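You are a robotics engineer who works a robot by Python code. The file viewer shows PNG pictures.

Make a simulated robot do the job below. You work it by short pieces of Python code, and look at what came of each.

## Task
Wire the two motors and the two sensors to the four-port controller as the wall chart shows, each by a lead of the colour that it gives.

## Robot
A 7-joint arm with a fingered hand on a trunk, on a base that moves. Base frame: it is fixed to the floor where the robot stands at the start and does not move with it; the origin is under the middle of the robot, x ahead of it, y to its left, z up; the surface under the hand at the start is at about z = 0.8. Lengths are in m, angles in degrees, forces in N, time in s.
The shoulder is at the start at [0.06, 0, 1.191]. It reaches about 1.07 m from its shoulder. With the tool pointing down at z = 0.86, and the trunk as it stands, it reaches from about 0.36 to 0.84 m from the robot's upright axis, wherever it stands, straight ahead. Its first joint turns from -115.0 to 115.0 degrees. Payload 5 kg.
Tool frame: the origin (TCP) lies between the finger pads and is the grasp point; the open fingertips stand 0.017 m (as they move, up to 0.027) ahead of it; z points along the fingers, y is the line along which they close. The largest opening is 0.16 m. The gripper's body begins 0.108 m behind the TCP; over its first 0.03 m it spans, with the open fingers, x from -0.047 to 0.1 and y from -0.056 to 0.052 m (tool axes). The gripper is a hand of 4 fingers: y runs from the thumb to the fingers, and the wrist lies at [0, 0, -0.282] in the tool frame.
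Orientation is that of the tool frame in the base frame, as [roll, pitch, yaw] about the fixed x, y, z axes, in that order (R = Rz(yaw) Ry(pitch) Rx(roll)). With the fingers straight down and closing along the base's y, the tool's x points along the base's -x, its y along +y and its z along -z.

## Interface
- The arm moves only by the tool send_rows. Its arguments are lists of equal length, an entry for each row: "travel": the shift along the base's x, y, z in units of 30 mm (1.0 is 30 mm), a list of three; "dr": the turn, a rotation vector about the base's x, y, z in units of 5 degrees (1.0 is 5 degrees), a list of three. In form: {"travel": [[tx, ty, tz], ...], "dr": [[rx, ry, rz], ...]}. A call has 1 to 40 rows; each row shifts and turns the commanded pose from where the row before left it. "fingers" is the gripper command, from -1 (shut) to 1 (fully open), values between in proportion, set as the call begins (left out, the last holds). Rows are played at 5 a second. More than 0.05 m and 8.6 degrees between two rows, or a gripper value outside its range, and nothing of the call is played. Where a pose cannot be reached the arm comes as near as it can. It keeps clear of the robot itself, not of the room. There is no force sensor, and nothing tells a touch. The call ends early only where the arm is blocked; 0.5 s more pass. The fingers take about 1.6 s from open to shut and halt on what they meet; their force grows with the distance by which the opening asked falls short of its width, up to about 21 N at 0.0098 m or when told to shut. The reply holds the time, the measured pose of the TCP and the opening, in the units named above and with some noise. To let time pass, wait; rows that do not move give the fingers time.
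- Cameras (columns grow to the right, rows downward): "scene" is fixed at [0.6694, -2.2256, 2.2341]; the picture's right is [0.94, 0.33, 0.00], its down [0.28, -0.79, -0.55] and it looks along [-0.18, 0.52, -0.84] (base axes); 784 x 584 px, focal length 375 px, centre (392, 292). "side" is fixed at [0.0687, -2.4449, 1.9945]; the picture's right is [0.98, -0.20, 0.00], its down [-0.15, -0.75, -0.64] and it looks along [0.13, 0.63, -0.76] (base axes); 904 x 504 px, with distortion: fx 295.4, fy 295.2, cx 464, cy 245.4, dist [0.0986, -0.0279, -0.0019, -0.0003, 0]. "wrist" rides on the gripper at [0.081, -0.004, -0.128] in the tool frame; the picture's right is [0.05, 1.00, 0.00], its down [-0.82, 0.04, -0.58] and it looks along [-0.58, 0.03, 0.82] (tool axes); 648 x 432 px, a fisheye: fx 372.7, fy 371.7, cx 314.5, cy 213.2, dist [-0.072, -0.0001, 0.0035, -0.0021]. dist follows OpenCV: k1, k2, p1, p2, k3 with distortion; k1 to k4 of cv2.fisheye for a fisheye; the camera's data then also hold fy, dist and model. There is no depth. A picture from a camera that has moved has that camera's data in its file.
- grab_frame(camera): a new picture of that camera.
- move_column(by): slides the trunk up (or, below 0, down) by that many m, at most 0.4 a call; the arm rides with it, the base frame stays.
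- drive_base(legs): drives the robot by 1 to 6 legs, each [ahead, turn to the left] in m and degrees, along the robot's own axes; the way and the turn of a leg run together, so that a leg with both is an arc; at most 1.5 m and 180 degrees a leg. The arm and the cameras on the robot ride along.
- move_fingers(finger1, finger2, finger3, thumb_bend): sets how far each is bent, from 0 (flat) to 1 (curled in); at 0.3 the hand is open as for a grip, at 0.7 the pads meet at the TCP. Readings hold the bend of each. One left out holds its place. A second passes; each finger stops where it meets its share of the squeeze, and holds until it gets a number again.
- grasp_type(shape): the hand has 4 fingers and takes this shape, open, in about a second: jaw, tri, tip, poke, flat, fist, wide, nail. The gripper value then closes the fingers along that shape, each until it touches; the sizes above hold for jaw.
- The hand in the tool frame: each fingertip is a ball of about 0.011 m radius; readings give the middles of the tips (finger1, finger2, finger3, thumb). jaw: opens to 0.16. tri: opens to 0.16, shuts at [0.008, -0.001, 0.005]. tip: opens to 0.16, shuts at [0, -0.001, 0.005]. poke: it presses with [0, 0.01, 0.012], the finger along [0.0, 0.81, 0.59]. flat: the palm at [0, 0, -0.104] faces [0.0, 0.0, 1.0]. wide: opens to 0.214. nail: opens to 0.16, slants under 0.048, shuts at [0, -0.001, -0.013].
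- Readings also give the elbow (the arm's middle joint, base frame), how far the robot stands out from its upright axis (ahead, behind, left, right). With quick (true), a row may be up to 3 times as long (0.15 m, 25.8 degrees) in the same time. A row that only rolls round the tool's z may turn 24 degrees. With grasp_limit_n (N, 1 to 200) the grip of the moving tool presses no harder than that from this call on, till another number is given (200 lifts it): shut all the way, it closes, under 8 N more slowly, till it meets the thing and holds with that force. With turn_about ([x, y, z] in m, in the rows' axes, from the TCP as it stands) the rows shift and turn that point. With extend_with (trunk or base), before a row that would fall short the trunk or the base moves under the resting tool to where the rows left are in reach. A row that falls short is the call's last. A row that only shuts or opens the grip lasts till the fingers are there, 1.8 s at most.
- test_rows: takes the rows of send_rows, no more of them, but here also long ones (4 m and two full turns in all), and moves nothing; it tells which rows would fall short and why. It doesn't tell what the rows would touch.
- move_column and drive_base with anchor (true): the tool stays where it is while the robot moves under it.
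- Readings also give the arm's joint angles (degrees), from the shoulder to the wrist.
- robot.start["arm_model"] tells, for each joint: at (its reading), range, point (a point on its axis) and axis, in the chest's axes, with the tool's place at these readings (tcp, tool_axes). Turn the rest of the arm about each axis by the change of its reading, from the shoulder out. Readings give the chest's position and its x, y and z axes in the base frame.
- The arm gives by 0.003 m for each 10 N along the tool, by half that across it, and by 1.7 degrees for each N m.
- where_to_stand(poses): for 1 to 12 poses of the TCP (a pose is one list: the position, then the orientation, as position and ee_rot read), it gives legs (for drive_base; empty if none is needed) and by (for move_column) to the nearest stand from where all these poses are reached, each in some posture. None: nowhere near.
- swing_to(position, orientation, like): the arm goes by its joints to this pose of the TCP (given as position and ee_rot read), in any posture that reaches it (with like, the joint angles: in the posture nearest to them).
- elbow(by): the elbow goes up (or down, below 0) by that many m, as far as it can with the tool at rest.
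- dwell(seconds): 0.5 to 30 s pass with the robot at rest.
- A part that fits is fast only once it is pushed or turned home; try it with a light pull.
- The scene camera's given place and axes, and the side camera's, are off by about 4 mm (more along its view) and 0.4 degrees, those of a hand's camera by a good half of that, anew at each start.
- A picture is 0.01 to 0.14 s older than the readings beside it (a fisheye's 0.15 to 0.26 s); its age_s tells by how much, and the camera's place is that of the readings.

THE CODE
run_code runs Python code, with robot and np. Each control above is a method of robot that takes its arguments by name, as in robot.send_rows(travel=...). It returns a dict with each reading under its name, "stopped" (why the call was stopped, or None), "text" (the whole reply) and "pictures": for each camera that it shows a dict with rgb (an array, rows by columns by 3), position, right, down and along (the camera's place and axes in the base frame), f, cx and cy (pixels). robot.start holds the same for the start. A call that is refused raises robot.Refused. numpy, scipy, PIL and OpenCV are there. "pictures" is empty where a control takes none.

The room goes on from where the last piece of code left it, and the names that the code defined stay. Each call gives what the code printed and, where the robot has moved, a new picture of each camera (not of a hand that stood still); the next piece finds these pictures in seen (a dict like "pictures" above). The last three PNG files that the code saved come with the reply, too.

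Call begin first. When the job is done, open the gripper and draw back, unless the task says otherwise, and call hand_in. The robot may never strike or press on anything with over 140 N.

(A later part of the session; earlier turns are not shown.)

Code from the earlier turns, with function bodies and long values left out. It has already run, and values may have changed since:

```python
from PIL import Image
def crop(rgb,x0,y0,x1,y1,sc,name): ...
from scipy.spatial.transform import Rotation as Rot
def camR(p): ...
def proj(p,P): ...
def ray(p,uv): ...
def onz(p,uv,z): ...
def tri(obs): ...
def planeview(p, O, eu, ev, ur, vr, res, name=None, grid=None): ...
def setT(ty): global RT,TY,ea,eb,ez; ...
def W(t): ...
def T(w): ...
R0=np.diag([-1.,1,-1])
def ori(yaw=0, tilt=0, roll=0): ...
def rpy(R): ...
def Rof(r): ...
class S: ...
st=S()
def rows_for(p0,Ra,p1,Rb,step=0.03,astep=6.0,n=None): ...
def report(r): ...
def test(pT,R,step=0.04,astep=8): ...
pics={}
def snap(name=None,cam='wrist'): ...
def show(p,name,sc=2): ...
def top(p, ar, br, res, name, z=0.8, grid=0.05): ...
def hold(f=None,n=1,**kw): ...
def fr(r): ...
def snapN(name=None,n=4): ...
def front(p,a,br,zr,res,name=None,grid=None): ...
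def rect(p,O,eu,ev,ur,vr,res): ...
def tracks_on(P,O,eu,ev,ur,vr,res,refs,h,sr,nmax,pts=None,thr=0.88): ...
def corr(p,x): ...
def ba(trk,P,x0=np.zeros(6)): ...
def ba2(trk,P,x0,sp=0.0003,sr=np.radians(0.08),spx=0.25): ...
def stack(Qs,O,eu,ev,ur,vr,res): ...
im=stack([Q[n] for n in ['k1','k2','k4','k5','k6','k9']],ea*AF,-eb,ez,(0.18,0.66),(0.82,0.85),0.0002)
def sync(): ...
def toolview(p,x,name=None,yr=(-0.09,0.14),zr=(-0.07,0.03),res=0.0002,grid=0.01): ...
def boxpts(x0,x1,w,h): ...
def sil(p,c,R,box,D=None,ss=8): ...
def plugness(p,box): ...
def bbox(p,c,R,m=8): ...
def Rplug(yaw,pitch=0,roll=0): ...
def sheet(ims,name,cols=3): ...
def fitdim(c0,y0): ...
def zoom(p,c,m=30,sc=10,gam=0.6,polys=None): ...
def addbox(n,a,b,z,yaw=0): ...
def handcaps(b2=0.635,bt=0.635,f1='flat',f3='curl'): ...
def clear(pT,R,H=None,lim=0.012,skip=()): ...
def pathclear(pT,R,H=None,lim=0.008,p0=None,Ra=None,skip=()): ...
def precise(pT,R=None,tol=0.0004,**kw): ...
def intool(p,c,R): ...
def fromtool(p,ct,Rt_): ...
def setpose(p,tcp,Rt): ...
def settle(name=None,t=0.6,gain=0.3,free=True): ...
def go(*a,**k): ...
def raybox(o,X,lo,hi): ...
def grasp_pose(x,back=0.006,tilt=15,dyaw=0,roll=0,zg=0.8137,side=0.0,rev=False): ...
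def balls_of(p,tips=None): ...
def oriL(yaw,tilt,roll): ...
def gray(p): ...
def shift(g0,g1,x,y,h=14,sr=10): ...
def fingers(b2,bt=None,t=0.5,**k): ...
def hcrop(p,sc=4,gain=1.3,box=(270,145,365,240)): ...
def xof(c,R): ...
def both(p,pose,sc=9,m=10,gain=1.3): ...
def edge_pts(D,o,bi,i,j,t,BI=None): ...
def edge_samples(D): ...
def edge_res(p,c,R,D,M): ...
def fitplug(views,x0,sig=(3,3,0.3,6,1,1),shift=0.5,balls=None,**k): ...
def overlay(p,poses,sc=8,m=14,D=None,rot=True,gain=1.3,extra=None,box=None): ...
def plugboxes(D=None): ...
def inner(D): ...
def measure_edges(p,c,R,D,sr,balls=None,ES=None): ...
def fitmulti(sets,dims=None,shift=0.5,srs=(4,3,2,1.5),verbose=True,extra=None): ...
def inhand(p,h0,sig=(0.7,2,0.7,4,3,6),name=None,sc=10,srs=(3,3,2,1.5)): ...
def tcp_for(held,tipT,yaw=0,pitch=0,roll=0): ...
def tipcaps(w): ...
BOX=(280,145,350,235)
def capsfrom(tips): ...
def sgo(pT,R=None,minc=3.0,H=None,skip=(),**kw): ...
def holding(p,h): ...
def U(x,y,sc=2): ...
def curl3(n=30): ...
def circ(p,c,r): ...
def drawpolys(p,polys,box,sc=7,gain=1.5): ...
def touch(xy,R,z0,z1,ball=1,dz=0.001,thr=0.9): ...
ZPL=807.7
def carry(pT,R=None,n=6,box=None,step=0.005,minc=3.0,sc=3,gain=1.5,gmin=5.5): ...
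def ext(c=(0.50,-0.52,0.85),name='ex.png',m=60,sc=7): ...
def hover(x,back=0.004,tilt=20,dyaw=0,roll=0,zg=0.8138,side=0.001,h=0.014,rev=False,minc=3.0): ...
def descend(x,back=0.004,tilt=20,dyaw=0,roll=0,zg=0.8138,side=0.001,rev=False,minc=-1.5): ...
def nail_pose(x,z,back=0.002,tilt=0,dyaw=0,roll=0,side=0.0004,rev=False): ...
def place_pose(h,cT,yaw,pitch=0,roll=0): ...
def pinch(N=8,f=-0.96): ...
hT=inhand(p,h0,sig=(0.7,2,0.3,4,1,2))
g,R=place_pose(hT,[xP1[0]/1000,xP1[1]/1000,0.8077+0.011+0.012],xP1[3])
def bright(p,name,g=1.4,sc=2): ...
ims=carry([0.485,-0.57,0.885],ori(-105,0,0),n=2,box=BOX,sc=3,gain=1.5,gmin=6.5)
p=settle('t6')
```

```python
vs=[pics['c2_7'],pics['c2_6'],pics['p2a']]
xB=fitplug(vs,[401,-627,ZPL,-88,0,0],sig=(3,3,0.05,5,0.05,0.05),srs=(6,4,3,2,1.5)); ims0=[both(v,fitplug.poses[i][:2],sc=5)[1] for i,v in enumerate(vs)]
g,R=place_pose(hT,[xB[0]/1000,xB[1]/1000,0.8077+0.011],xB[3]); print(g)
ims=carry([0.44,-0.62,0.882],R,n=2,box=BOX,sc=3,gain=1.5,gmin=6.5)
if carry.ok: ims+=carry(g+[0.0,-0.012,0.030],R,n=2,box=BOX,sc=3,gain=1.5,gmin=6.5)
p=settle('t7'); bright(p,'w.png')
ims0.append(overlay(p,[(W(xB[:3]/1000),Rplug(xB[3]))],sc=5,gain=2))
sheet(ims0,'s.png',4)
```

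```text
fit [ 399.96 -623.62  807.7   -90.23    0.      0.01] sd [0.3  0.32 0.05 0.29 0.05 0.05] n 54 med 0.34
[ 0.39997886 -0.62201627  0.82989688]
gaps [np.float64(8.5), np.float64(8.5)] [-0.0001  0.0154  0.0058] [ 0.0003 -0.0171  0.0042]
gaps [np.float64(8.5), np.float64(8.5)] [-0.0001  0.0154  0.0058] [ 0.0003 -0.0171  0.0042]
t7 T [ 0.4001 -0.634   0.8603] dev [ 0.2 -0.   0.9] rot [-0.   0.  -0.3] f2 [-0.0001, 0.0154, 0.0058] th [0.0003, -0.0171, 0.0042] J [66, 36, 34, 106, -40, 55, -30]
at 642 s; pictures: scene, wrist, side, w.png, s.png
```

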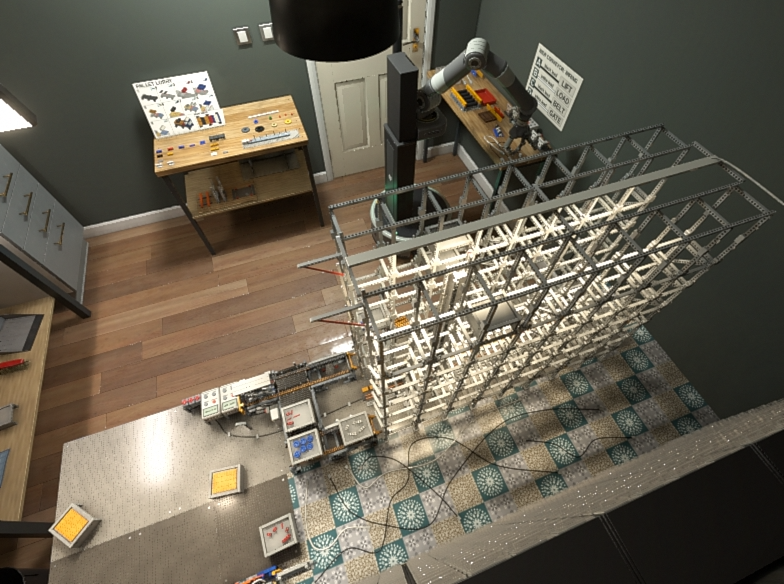

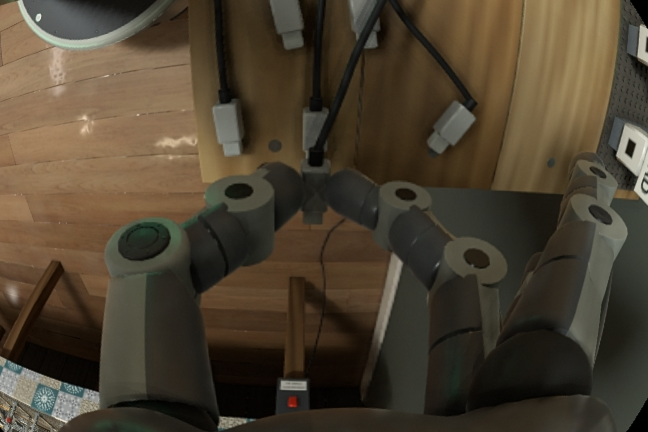

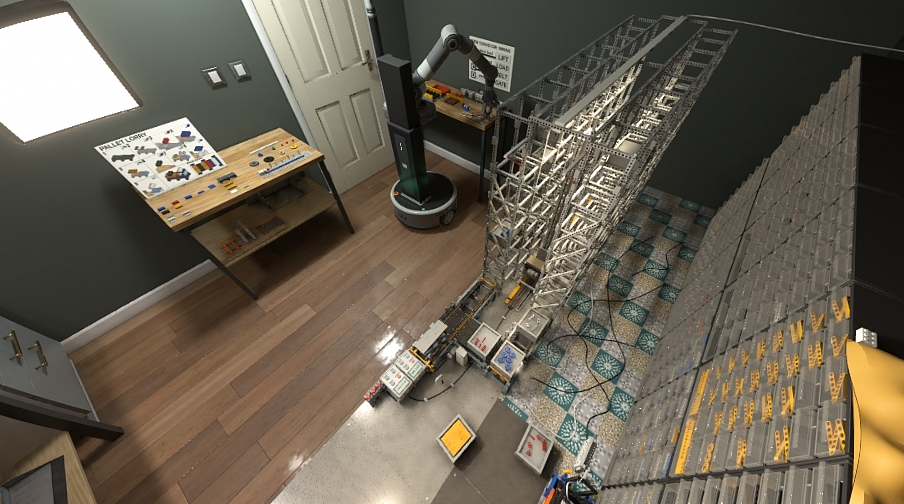

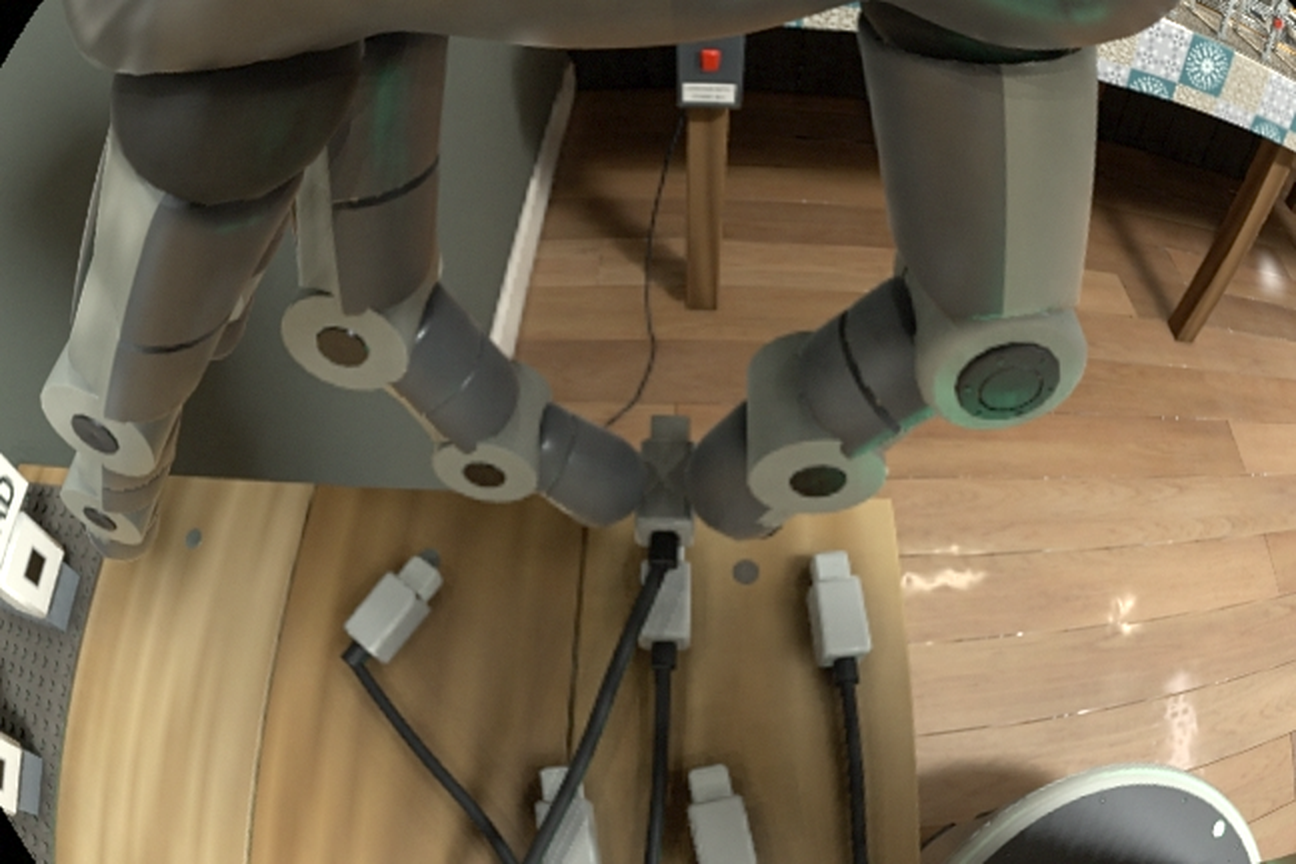

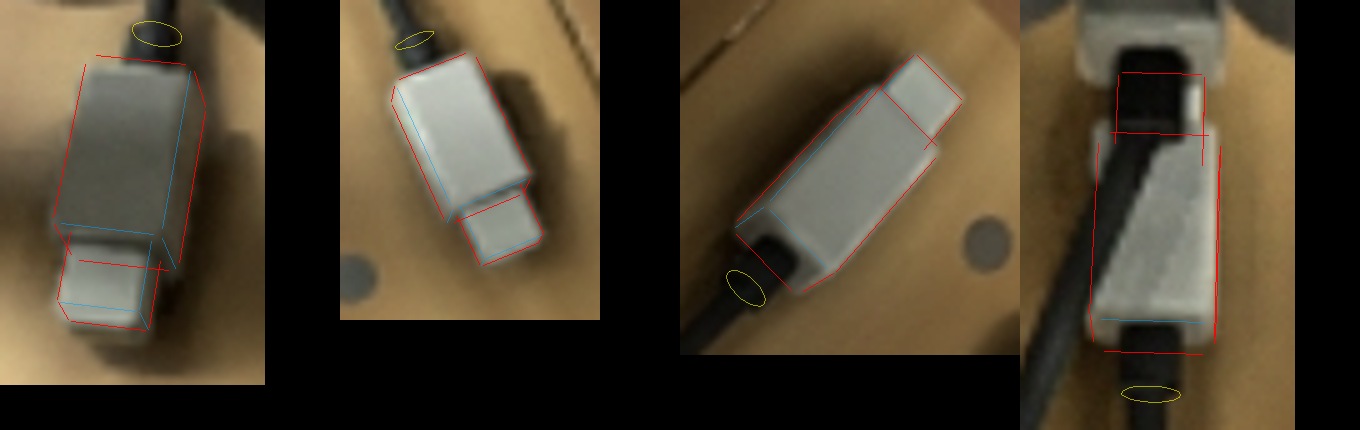

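```python
hT=inhand(p,hT,sig=(0.5,0.7,0.3,2,1,2))
xB[0]=399.8; xB[1]=-625
g,R=place_pose(hT,[xB[0]/1000,xB[1]/1000-0.0015,0.8077+0.011],xB[3],0.5); print(g)
B3=(260,115,370,235)
ims=carry(g+[0,0,0.006],R,n=2,box=B3,sc=4,gain=2,gmin=6.5)
p=settle('t8')
ims+=carry(g+[0,0,0.0],R,n=2,box=B3,sc=4,gain=2,gmin=6.5,step=0.002)
p=settle('t9',gain=0)
r=hold(-0.79,2); fr(r); ims.append(hcrop(snap(),4,2,B3))
p=settle('t10',gain=0); ims.append(hcrop(p,4,2,B3))
xs=fitplug([p],[xB[0],xB[1]-1.5,818.7,xB[3],0,0],sig=(2,2,0.1,4,1,1),shift=0.01,balls=balls_of(p)); ims.append(overlay(p,[fitplug.poses[0][:2]],sc=4,box=B3,gain=2))
sheet(ims,'s.png',4)
```

```text
fit [ 399.94 -635.45  849.2   -91.49    0.58    0.39] sd [0.08 0.22 0.28 0.33 0.83 1.24] n 15 med 0.14
in tool mm [-1.63 -0.1  11.12] yaw,pitch,roll vs hand [-0.1  1.6  0.4]
[ 0.39997757 -0.62508433  0.82984947]
gaps [np.float64(8.5), np.float64(8.5)] [-0.0001  0.0154  0.0058] [ 0.0003 -0.0171  0.0042]
t8 T [ 0.3998 -0.6251  0.8356] dev [-0.4  0.  -0.5] rot [ 0.3  0.1 -0.3] f2 [-0.0001, 0.0154, 0.0058] th [0.0003, -0.0171, 0.0042] J [64, 38, 33, 107, -41, 52, -29]
gaps [np.float64(8.5), np.float64(8.5)] [-0.0001  0.0154  0.0058] [ 0.0003 -0.0171  0.0042]
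t9 T [ 0.3997 -0.6247  0.83  ] dev [-0.6  0.8  0.4] rot [ 0.2  0.1 -0.3] f2 [-0.0001, 0.0154, 0.0058] th [0.0003, -0.0171, 0.0042] J [64, 38, 33, 107, -41, 51, -28]
w 0.0162 bend [0.02, 0.66, 0.02, 0.66] tips [[0.0304, 0.1248, -0.0153], [0.0001, 0.0181, 0.0065], [-0.0303, 0.1242, -0.0153], [-0.0001, -0.0217, 0.0037]] None
t10 T [ 0.3997 -0.6247  0.8298] dev [-0.5  0.8 -0.1] rot [ 0.2  0.1 -0.3] f2 [-0.0002, 0.0185, 0.0056] th [-0.0001, -0.0217, 0.0037] J [64, 38, 32, 107, -41, 51, -28]
fit [ 398.86 -626.98  818.71  -98.7     0.34   -0.01] sd [0.09 0.27 0.1  0.71 0.97 0.9 ] n 9 med 0.28
at 649 s; pictures: scene, wrist, side, s.png
```

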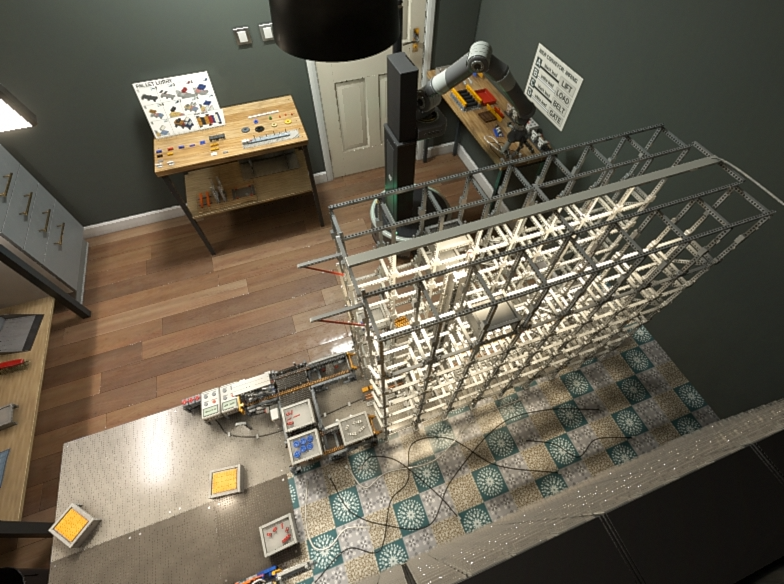

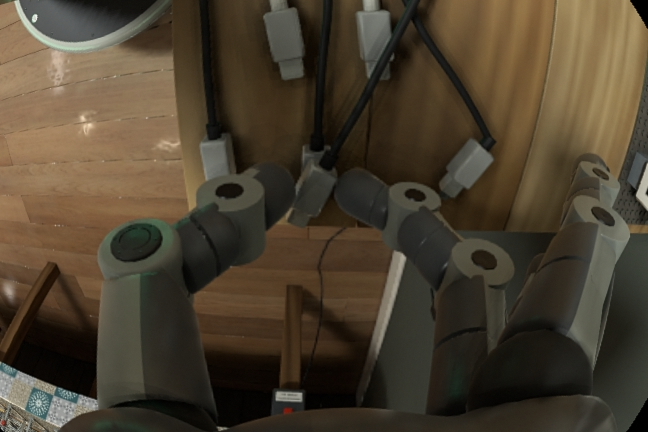

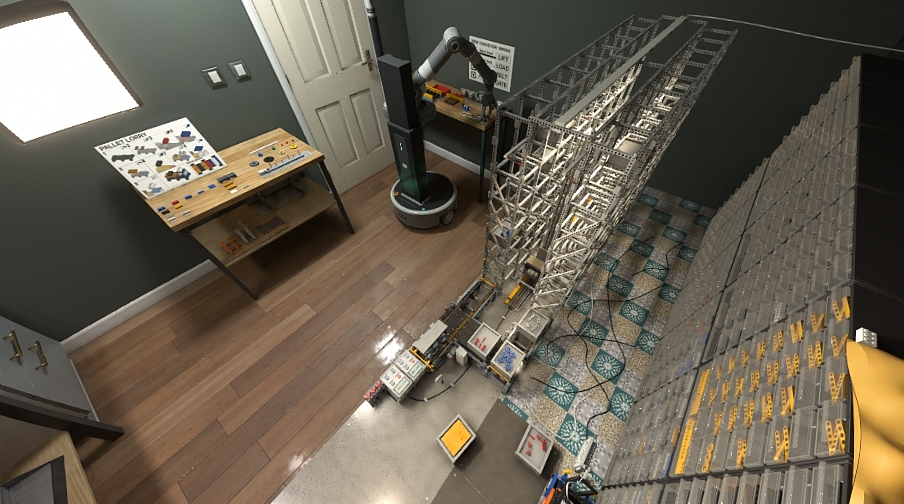

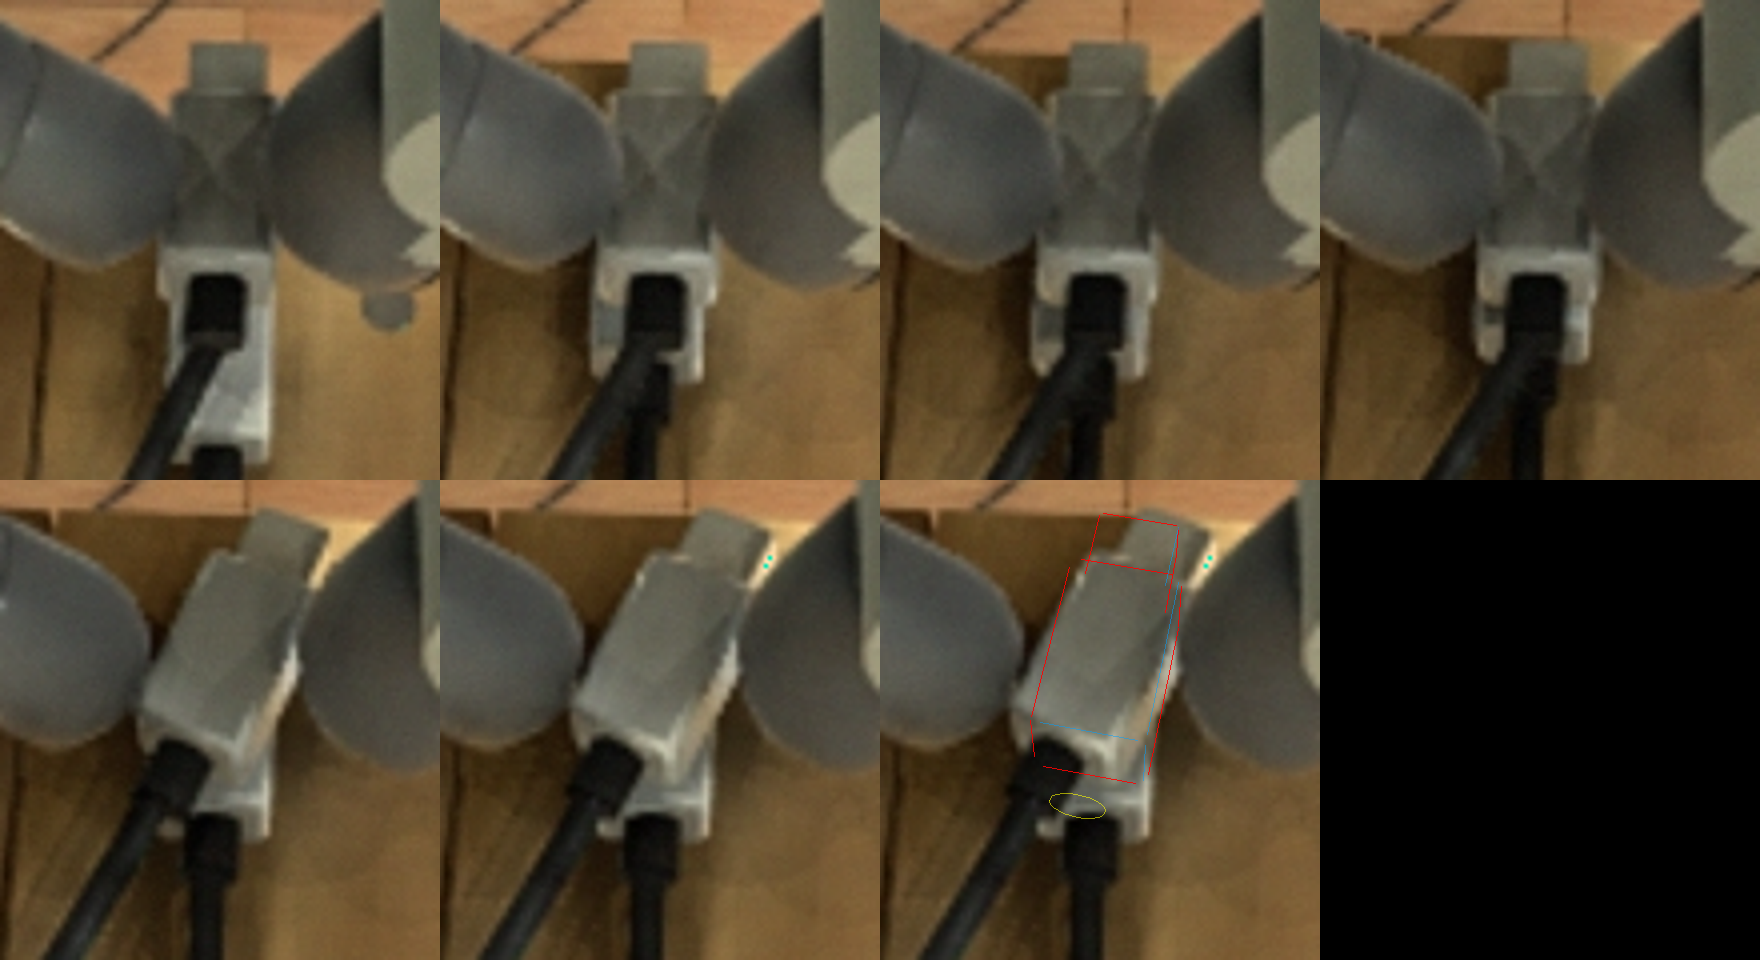

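```python
def padc(): return T(st.p+st.R@np.array([0,0,0.005]))
def padgo(c,R,**k): return sgo(np.asarray(c)-T(R@np.array([0,0,0.005])),R,**k)
def yawof(R): return Rot.from_matrix(RT.T@R@R0.T).as_euler('ZYX',degrees=True)[0]
c=padc(); y0=yawof(st.R); print(c,y0)
ims=[]
padgo([c[0],c[1]+0.0015,0.8228],ori(y0,6,1),step=0.001,astep=2,minc=0); ims.append(hcrop(snap(),4,2,B3))
padgo([c[0],c[1]+0.003,0.8205],ori(y0,12,2),step=0.001,astep=2,minc=0); p=settle('t11',gain=0); ims.append(hcrop(p,4,2,B3))
sheet(ims,'s.png',2)
```

```text
[ 0.39994492 -0.62498878  0.82485049] -90.16132173079457
clear {'th/table': 6.0, 'f2/table': 7.6}
t11 T [ 0.3999 -0.6204  0.8253] dev [ 0.2  1.1 -0.1] rot [ 0.3 -0.   0.3] f2 [-0.0002, 0.0185, 0.0056] th [-0.0001, -0.0217, 0.0037] J [52, 32, 23, 116, -51, 38, -6]
at 652 s; pictures: scene, wrist, side, s.png
```

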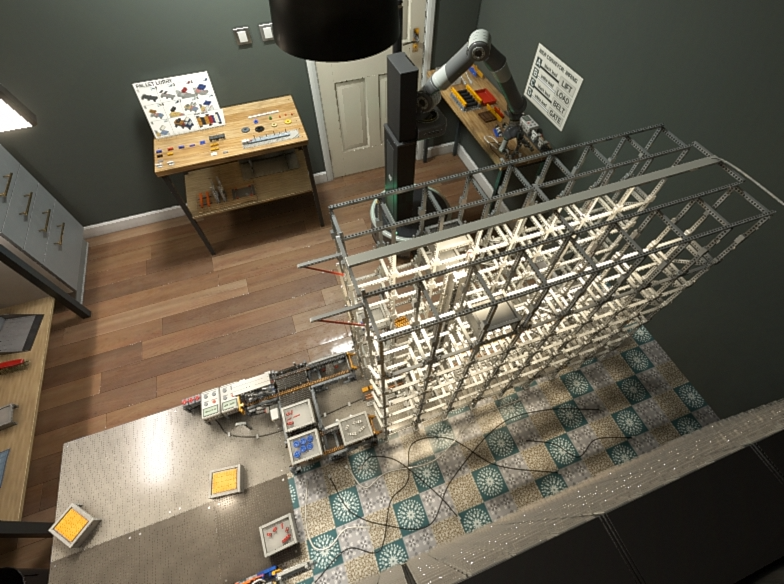

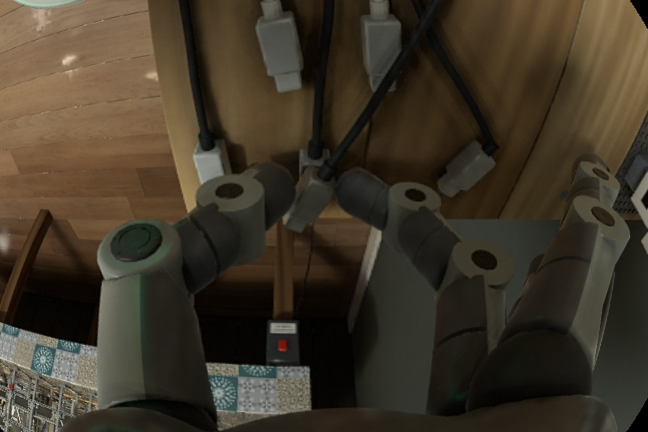

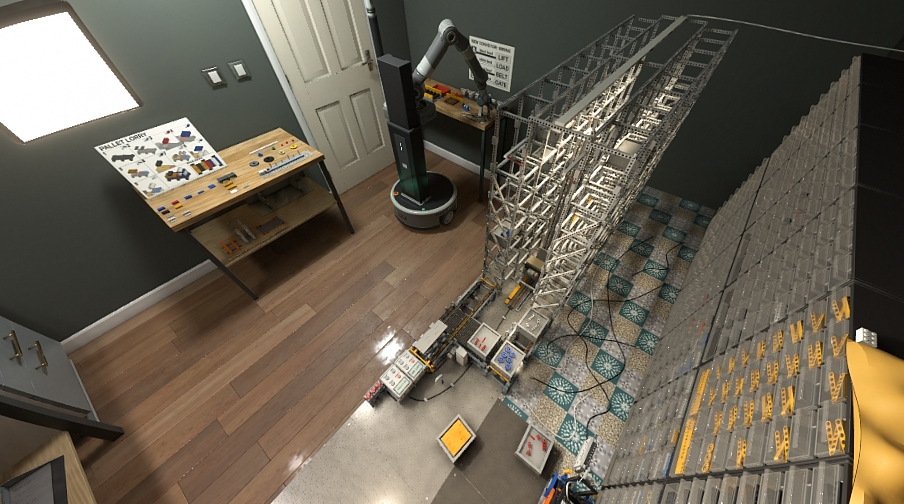

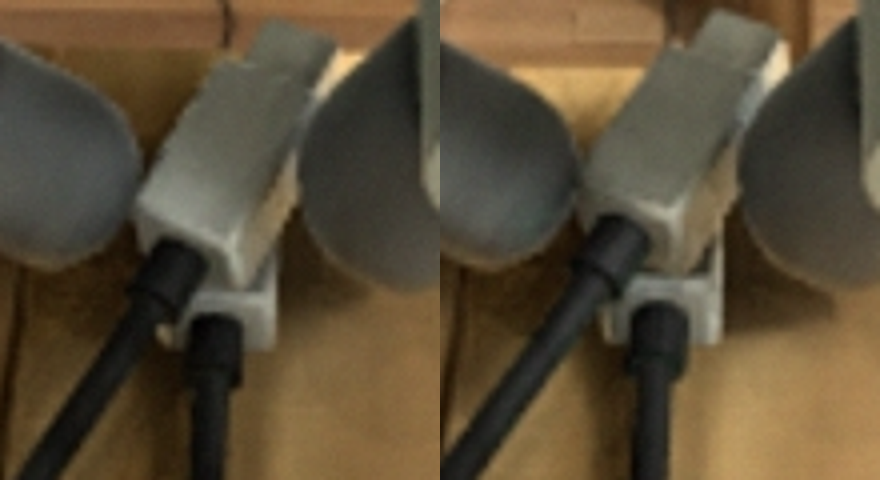

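```python
ims=[]
for y_ in (-113,-120):
    xs=fitplug([p],[399,-627,818.7,y_,0,0],sig=(2,2,0.2,6,3,6),shift=0.01,balls=balls_of(p),srs=(5,4,3,2,1.5)); ims.append(overlay(p,[fitplug.poses[0][:2]],sc=7,box=B3,gain=2.2))
    print(intool(p,*fitplug.poses[0][:2])[0]*1000)
sheet(ims,'s.png',2)
```

```text
fit [ 398.19 -627.84  818.76 -113.88    3.41   -9.22] sd [0.23 0.6  0.2  1.06 2.41 3.9 ] n 13 med 0.21
[-5.9836829  -1.90981854  7.87716936]
fit [ 398.26 -627.69  818.76 -114.16    3.98   -9.71] sd [0.22 0.58 0.2  1.05 2.38 3.8 ] n 13 med 0.14
[-5.83105497 -1.84681667  7.85118526]
at 652 s; pictures: s.png
```

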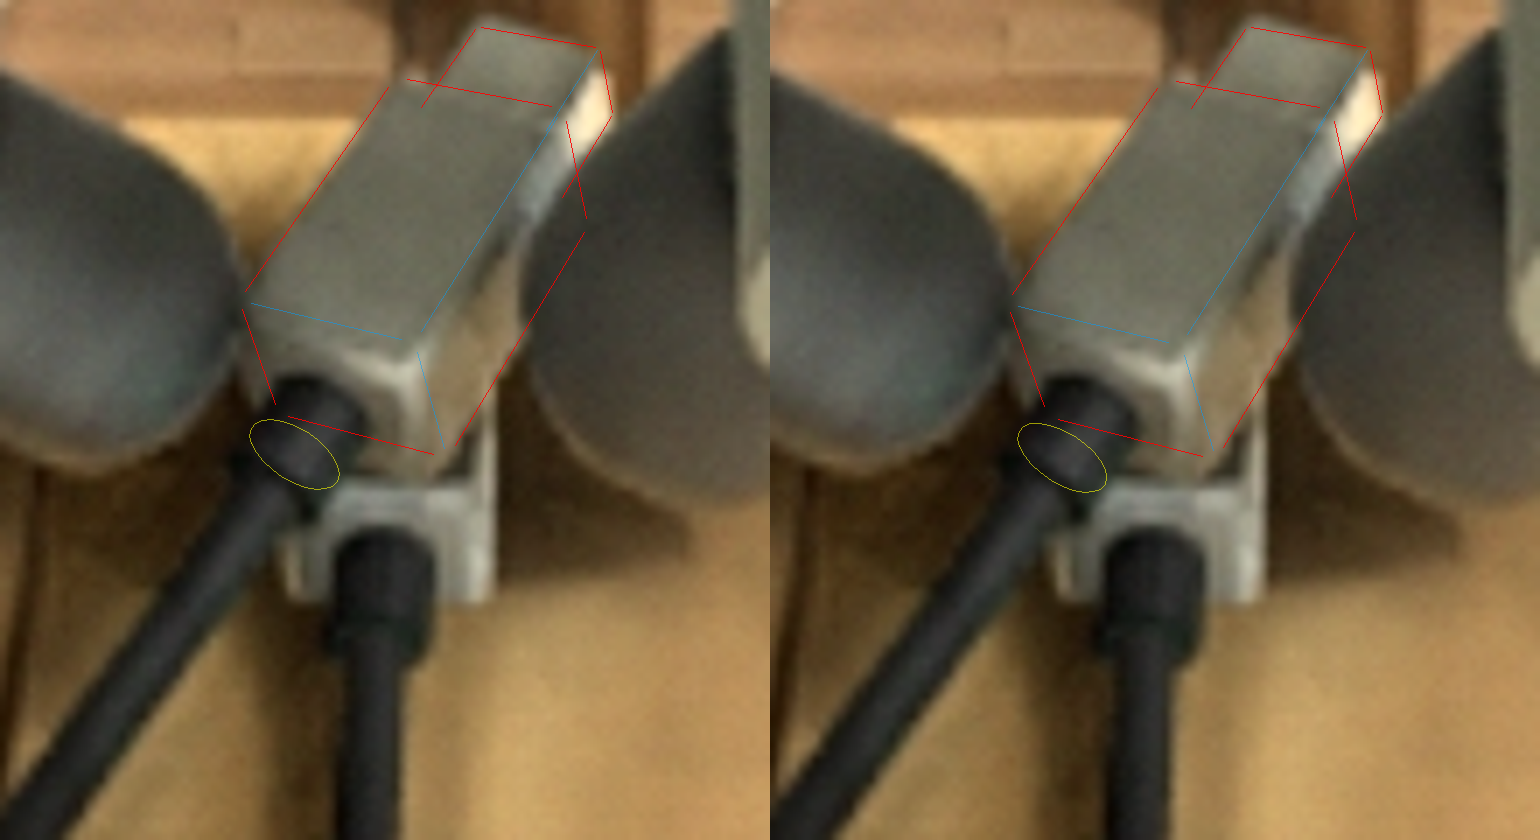

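```python
c=padc(); print(c)
padgo([c[0]-0.0005,c[1]-0.002,0.8205],ori(y0-11,12,2),step=0.001,astep=2,minc=0); p=settle('t12',gain=0); ims=[hcrop(p,4,2,B3)]
xs=fitplug([p],[398.2,-627,818.7,-114,0,-4],sig=(2,2,0.2,6,2,6),shift=0.01,balls=balls_of(p),srs=(5,4,3,2,1.5)); ims.append(overlay(p,[fitplug.poses[0][:2]],sc=4,box=B3,gain=2))
h0=intool(p,*fitplug.poses[0][:2]); print(h0[0]*1000)
dy=yawof(st.R)-xs[3]; print('dyaw',dy)
if dy<21 and h0[0][0]>-0.0055:
    pinch(8); ims.append(hcrop(snap(),4,2,B3))
    ims+=carry(T(st.p)+[0,0,0.010],n=2,box=B3,sc=4,step=0.003,minc=-3,gain=2)
    p=settle('t13'); hD=inhand(p,h0,sig=(2,2,1,8,4,6),srs=(5,4,3,2,1.5)); ims.append(overlay(p,[fitplug.poses[0][:2]],sc=4,box=B3,gain=2))
sheet(ims,'s.png',3)
```

```text
[ 0.39994492 -0.62198878  0.8205    ]
clear {'f2/table': 7.6, 'th/table': 6.0}
t12 T [ 0.3989 -0.6226  0.8261] dev [-1.2  0.6  1.5] rot [-0.   0.1  0.2] f2 [-0.0002, 0.0185, 0.0056] th [-0.0001, -0.0217, 0.0037] J [49, 33, 20, 114, -50, 41, 3]
fit [ 397.16 -628.92  818.75 -116.43    1.34   -7.83] sd [0.24 0.53 0.2  0.66 1.68 2.21] n 13 med 0.08
[-4.83751692 -0.71682332  8.56180201]
dyaw 14.839408833505715
w 0.0114 bend [0.11, 0.69, 0.1, 0.68] tips [[0.0307, 0.1135, -0.0069], [0.0001, 0.0122, 0.0053], [-0.0292, 0.1144, -0.0071], [-0.0001, -0.0151, 0.003]] None
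w 0.1233 bend [0.07, 0.69, 0.07, 0.68] tips [[0.03, 0.1188, -0.0109], [0.0001, 0.0122, 0.0053], [-0.0305, 0.119, -0.0102], [-0.0001, -0.0151, 0.003]] None
w 0.1273 bend [0.03, 0.69, 0.02, 0.68] tips [[0.0302, 0.1226, -0.0133], [0.0001, 0.0122, 0.0053], [-0.0303, 0.1238, -0.0138], [-0.0001, -0.0151, 0.003]] None
clear {'f2/table': 7.6, 'th/table': 6.9}
LOST?
gaps [np.float64(3.3)] [0.0001 0.0122 0.0053] [-0.0001 -0.0151  0.003 ]
t13 T [ 0.3995 -0.6218  0.8298] dev [ 0.1  2.3 -1.2] rot [-0.   0.   0.2] f2 [0.0001, 0.0122, 0.0053] th [-0.0001, -0.0151, 0.003] J [49, 32, 21, 114, -50, 41, 2]
fit [ 398.09 -629.02  822.57 -110.42    6.26   -9.35] sd [0.37 1.07 0.87 1.37 2.21 2.9 ] n 7 med 0.11
in tool mm [-5.71 -0.27  8.59] yaw,pitch,roll vs hand [ -9.2  -5.3 -13.2]
at 659 s; pictures: scene, wrist, side, s.png
```

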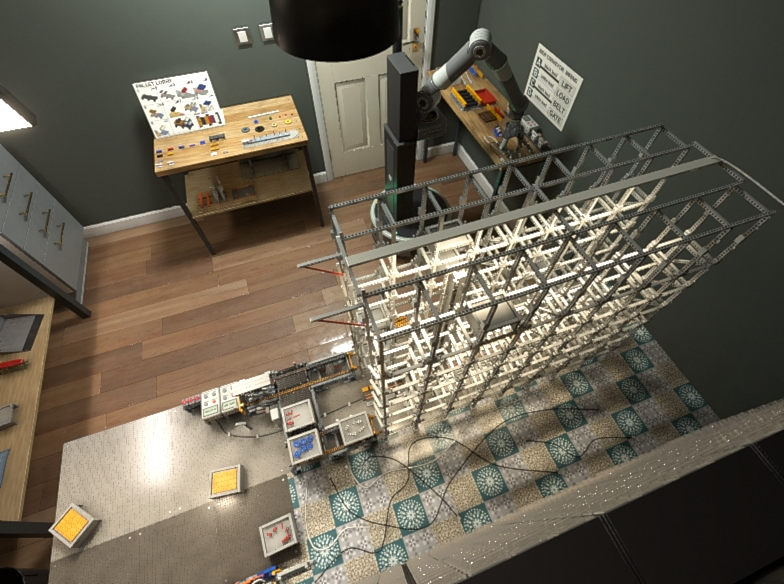

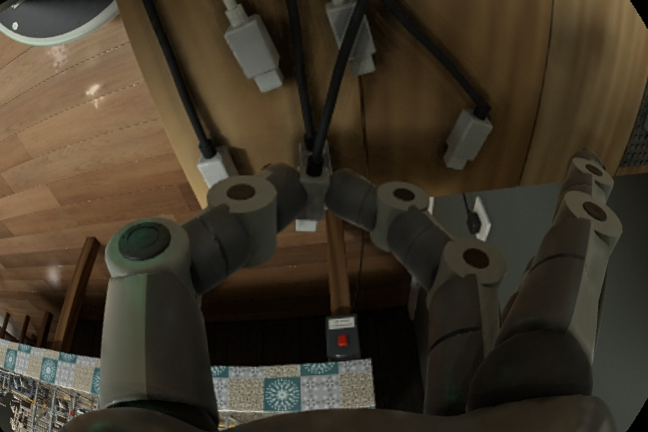

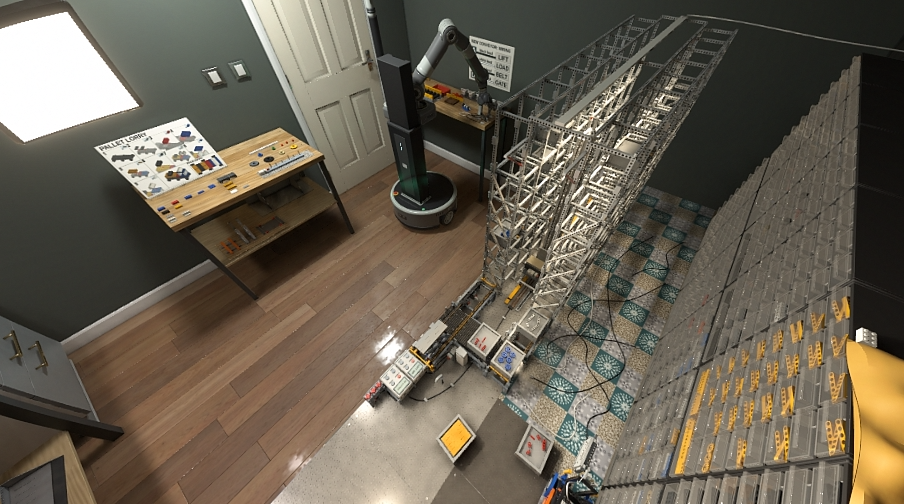

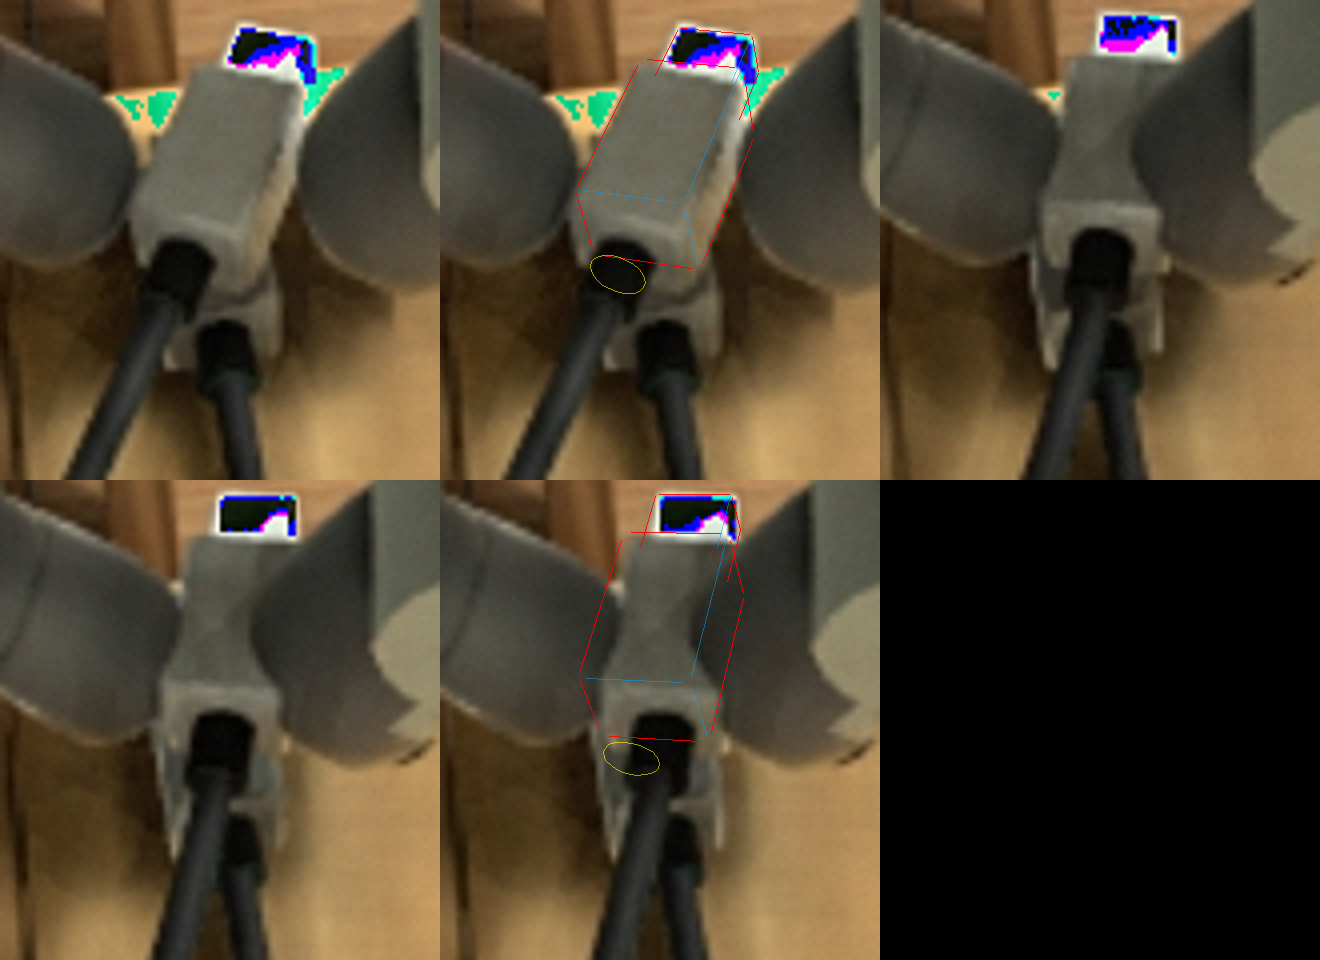

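```python
c=padc(); y1=yawof(st.R); print(c,y1)
padgo([c[0],c[1]+0.001,0.8215],st.R,step=0.002,minc=0)
r=hold(-0.80,2); ims=[hcrop(snap(),4,1.8,B3)]
padgo([c[0],c[1]+0.000,0.8205],ori(y1-6,24,3),step=0.001,astep=2,minc=0); p=settle('t14',gain=0); ims.append(hcrop(p,4,1.8,B3))
xs=fitplug([p],[398,-626.5,818.7,-114,0,0],sig=(2,2,0.2,6,1,3),shift=0.01,balls=balls_of(p),srs=(6,5,4,3,2,1.5)); ims.append(overlay(p,[fitplug.poses[0][:2]],sc=4,box=B3,gain=1.8))
h0=intool(p,*fitplug.poses[0][:2]); print(h0[0]*1000,'dyaw',yawof(st.R)-xs[3])
sheet(ims,'s.png',3)
```

```text
[ 0.3994682  -0.62329664  0.82513968] -101.5252388542574
clear {'th/table': 7.9}
clear {'th/table': 6.8}
t14 T [ 0.3997 -0.6216  0.8252] dev [-0.3 -0.6  0.3] rot [-0.1 -0.2  0.2] f2 [0.0005, 0.0163, 0.0049] th [0.0, -0.0173, 0.0026] J [34, 33, 11, 116, -64, 44, 27]
fit [ 396.08 -629.33  818.78 -113.12    1.05   -0.6 ] sd [0.26 0.55 0.2  0.74 0.91 2.17] n 8 med 0.22
[-5.15039087 -1.49549333  9.27339526] dyaw 4.264064094118737
at 668 s; pictures: scene, wrist, side, s.png
```

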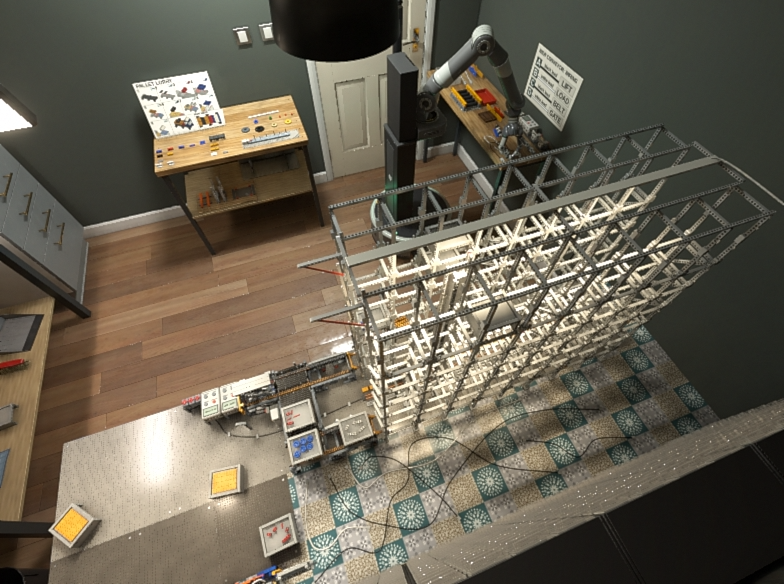

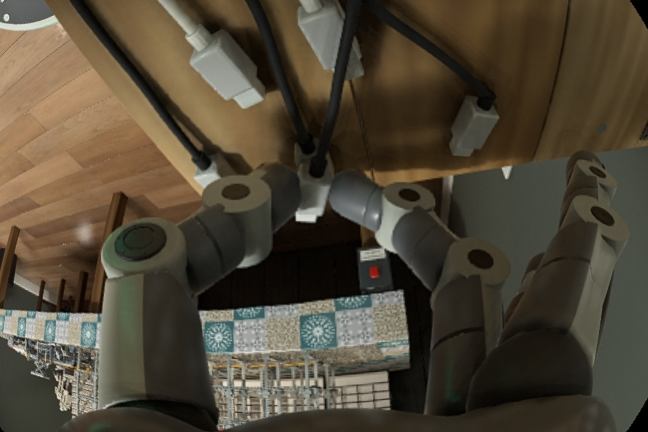

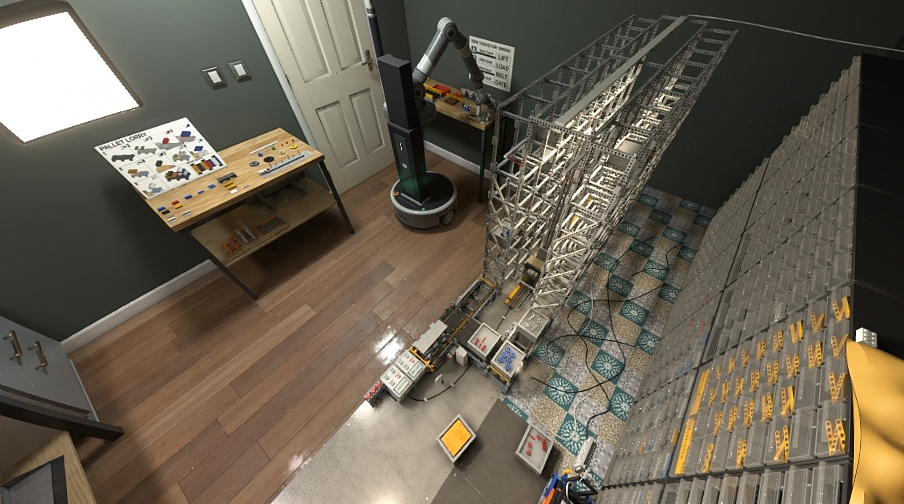

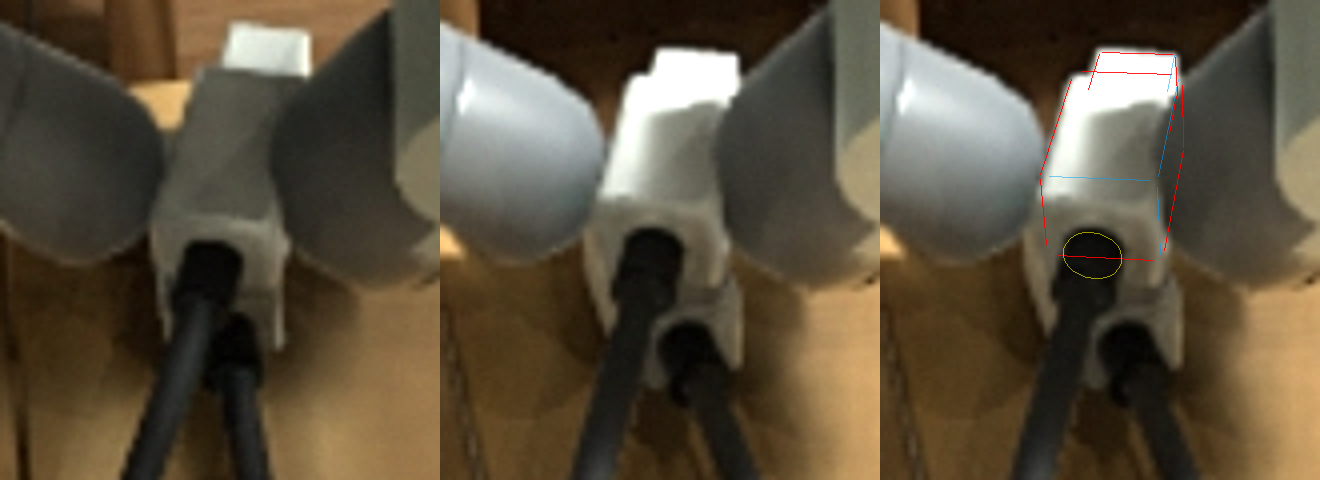

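```python
r=hold(-0.78,4); fr(r); ims=[hcrop(snap(),4,1.5,B3)]
p=settle('t15',gain=0); ims.append(hcrop(p,4,1.5,B3))
xs=fitplug([p],[398,-626,818.7,-114,0,0],sig=(2,2,0.2,6,1,3),shift=0.01,balls=balls_of(p),srs=(6,5,4,3,2,1.5)); ims.append(overlay(p,[fitplug.poses[0][:2]],sc=4,box=B3,gain=1.5))
h0=intool(p,*fitplug.poses[0][:2]); print(h0[0]*1000,'dyaw',yawof(st.R)-xs[3])
sheet(ims,'s.png',3)
```

```text
w 0.0165 bend [0.02, 0.66, 0.01, 0.66] tips [[0.0305, 0.1223, -0.0135], [0.0003, 0.0196, 0.0056], [-0.03, 0.1241, -0.0151], [0.0003, -0.0203, 0.0042]] None
t15 T [ 0.3997 -0.6216  0.8253] dev [-0.3 -0.6  0.4] rot [-0.1 -0.3  0.3] f2 [0.0003, 0.0196, 0.0056] th [0.0003, -0.0203, 0.0042] J [34, 33, 11, 116, -64, 44, 27]
fit [ 395.92 -628.98  818.79 -113.79    1.52   -0.82] sd [0.17 0.47 0.2  0.43 0.74 2.09] n 12 med 0.25
[-4.88831379 -1.77097494  9.16870335] dyaw 4.928654894012794
at 669 s; pictures: scene, wrist, side, s.png
```

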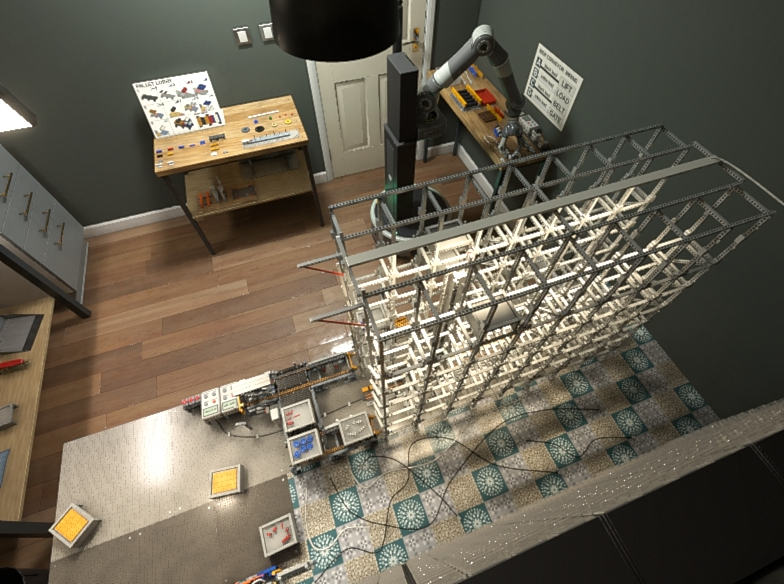

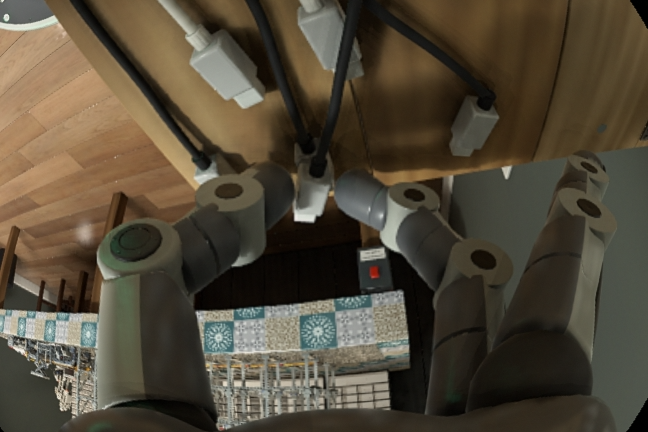

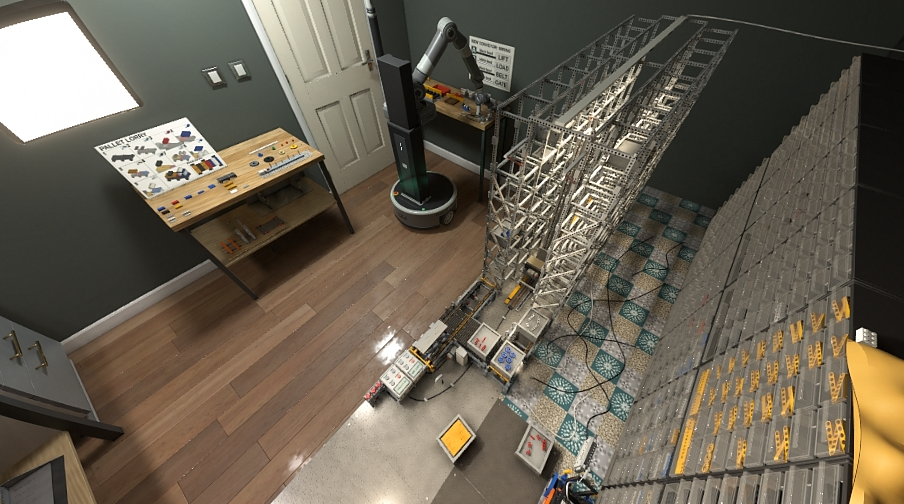

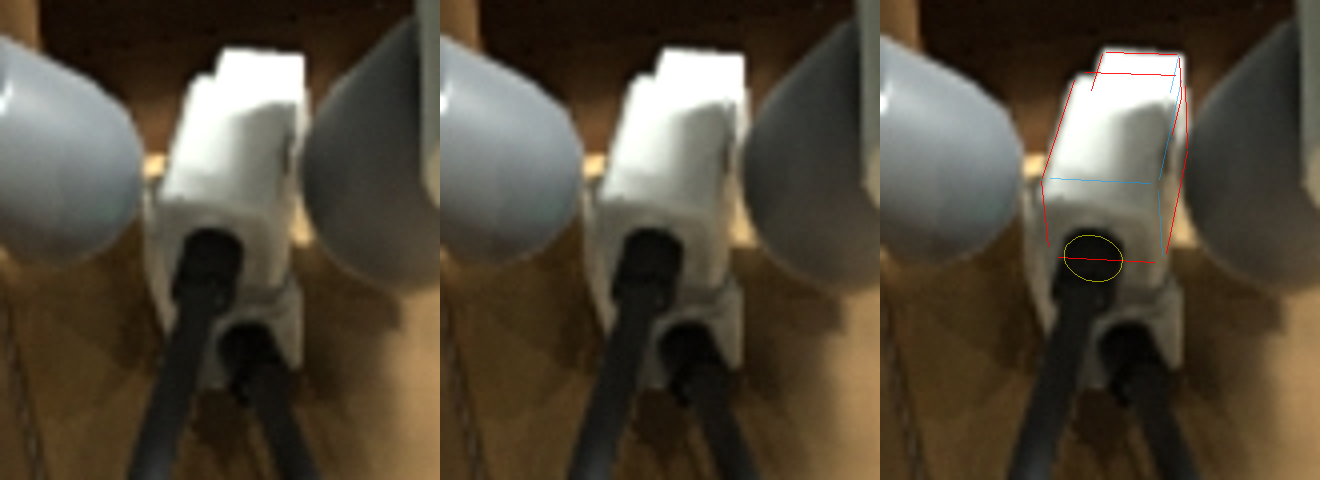

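```python
ims=[]
for nm,y_ in (('t15',-114),('t12',-116),('t10',-112)):
    q=pics[nm]
    xs=fitplug([q],[397,-626.5,818.7,y_,9,0],sig=(2,2,1.0,6,6,5),shift=0.01,balls=balls_of(q),srs=(4,3,2,1.5)); ims.append(overlay(q,[fitplug.poses[0][:2]],sc=5,box=B3,gain=1.3))
    print(intool(q,*fitplug.poses[0][:2])[0]*1000)
sheet(ims,'s.png',3)
```

```text
fit [ 397.05 -625.51  819.01 -115.16    9.02   -1.83] sd [0.21 0.89 0.66 0.45 1.04 1.62] n 16 med 0.16
[-1.63700071 -1.71052638  7.48303333]
fit [ 398.39 -625.75  819.4  -119.17   11.44   -4.51] sd [0.11 0.71 0.82 0.67 1.68 2.02] n 17 med 0.17
[-1.6960973  -0.09081445  7.24639774]
fit [ 397.71 -625.31  819.42 -110.02   14.98   -6.06] sd [0.13 0.53 0.73 1.03 4.52 2.7 ] n 9 med 0.11
[-0.86094862 -1.90707975 10.40766238]
at 669 s; pictures: s.png
```

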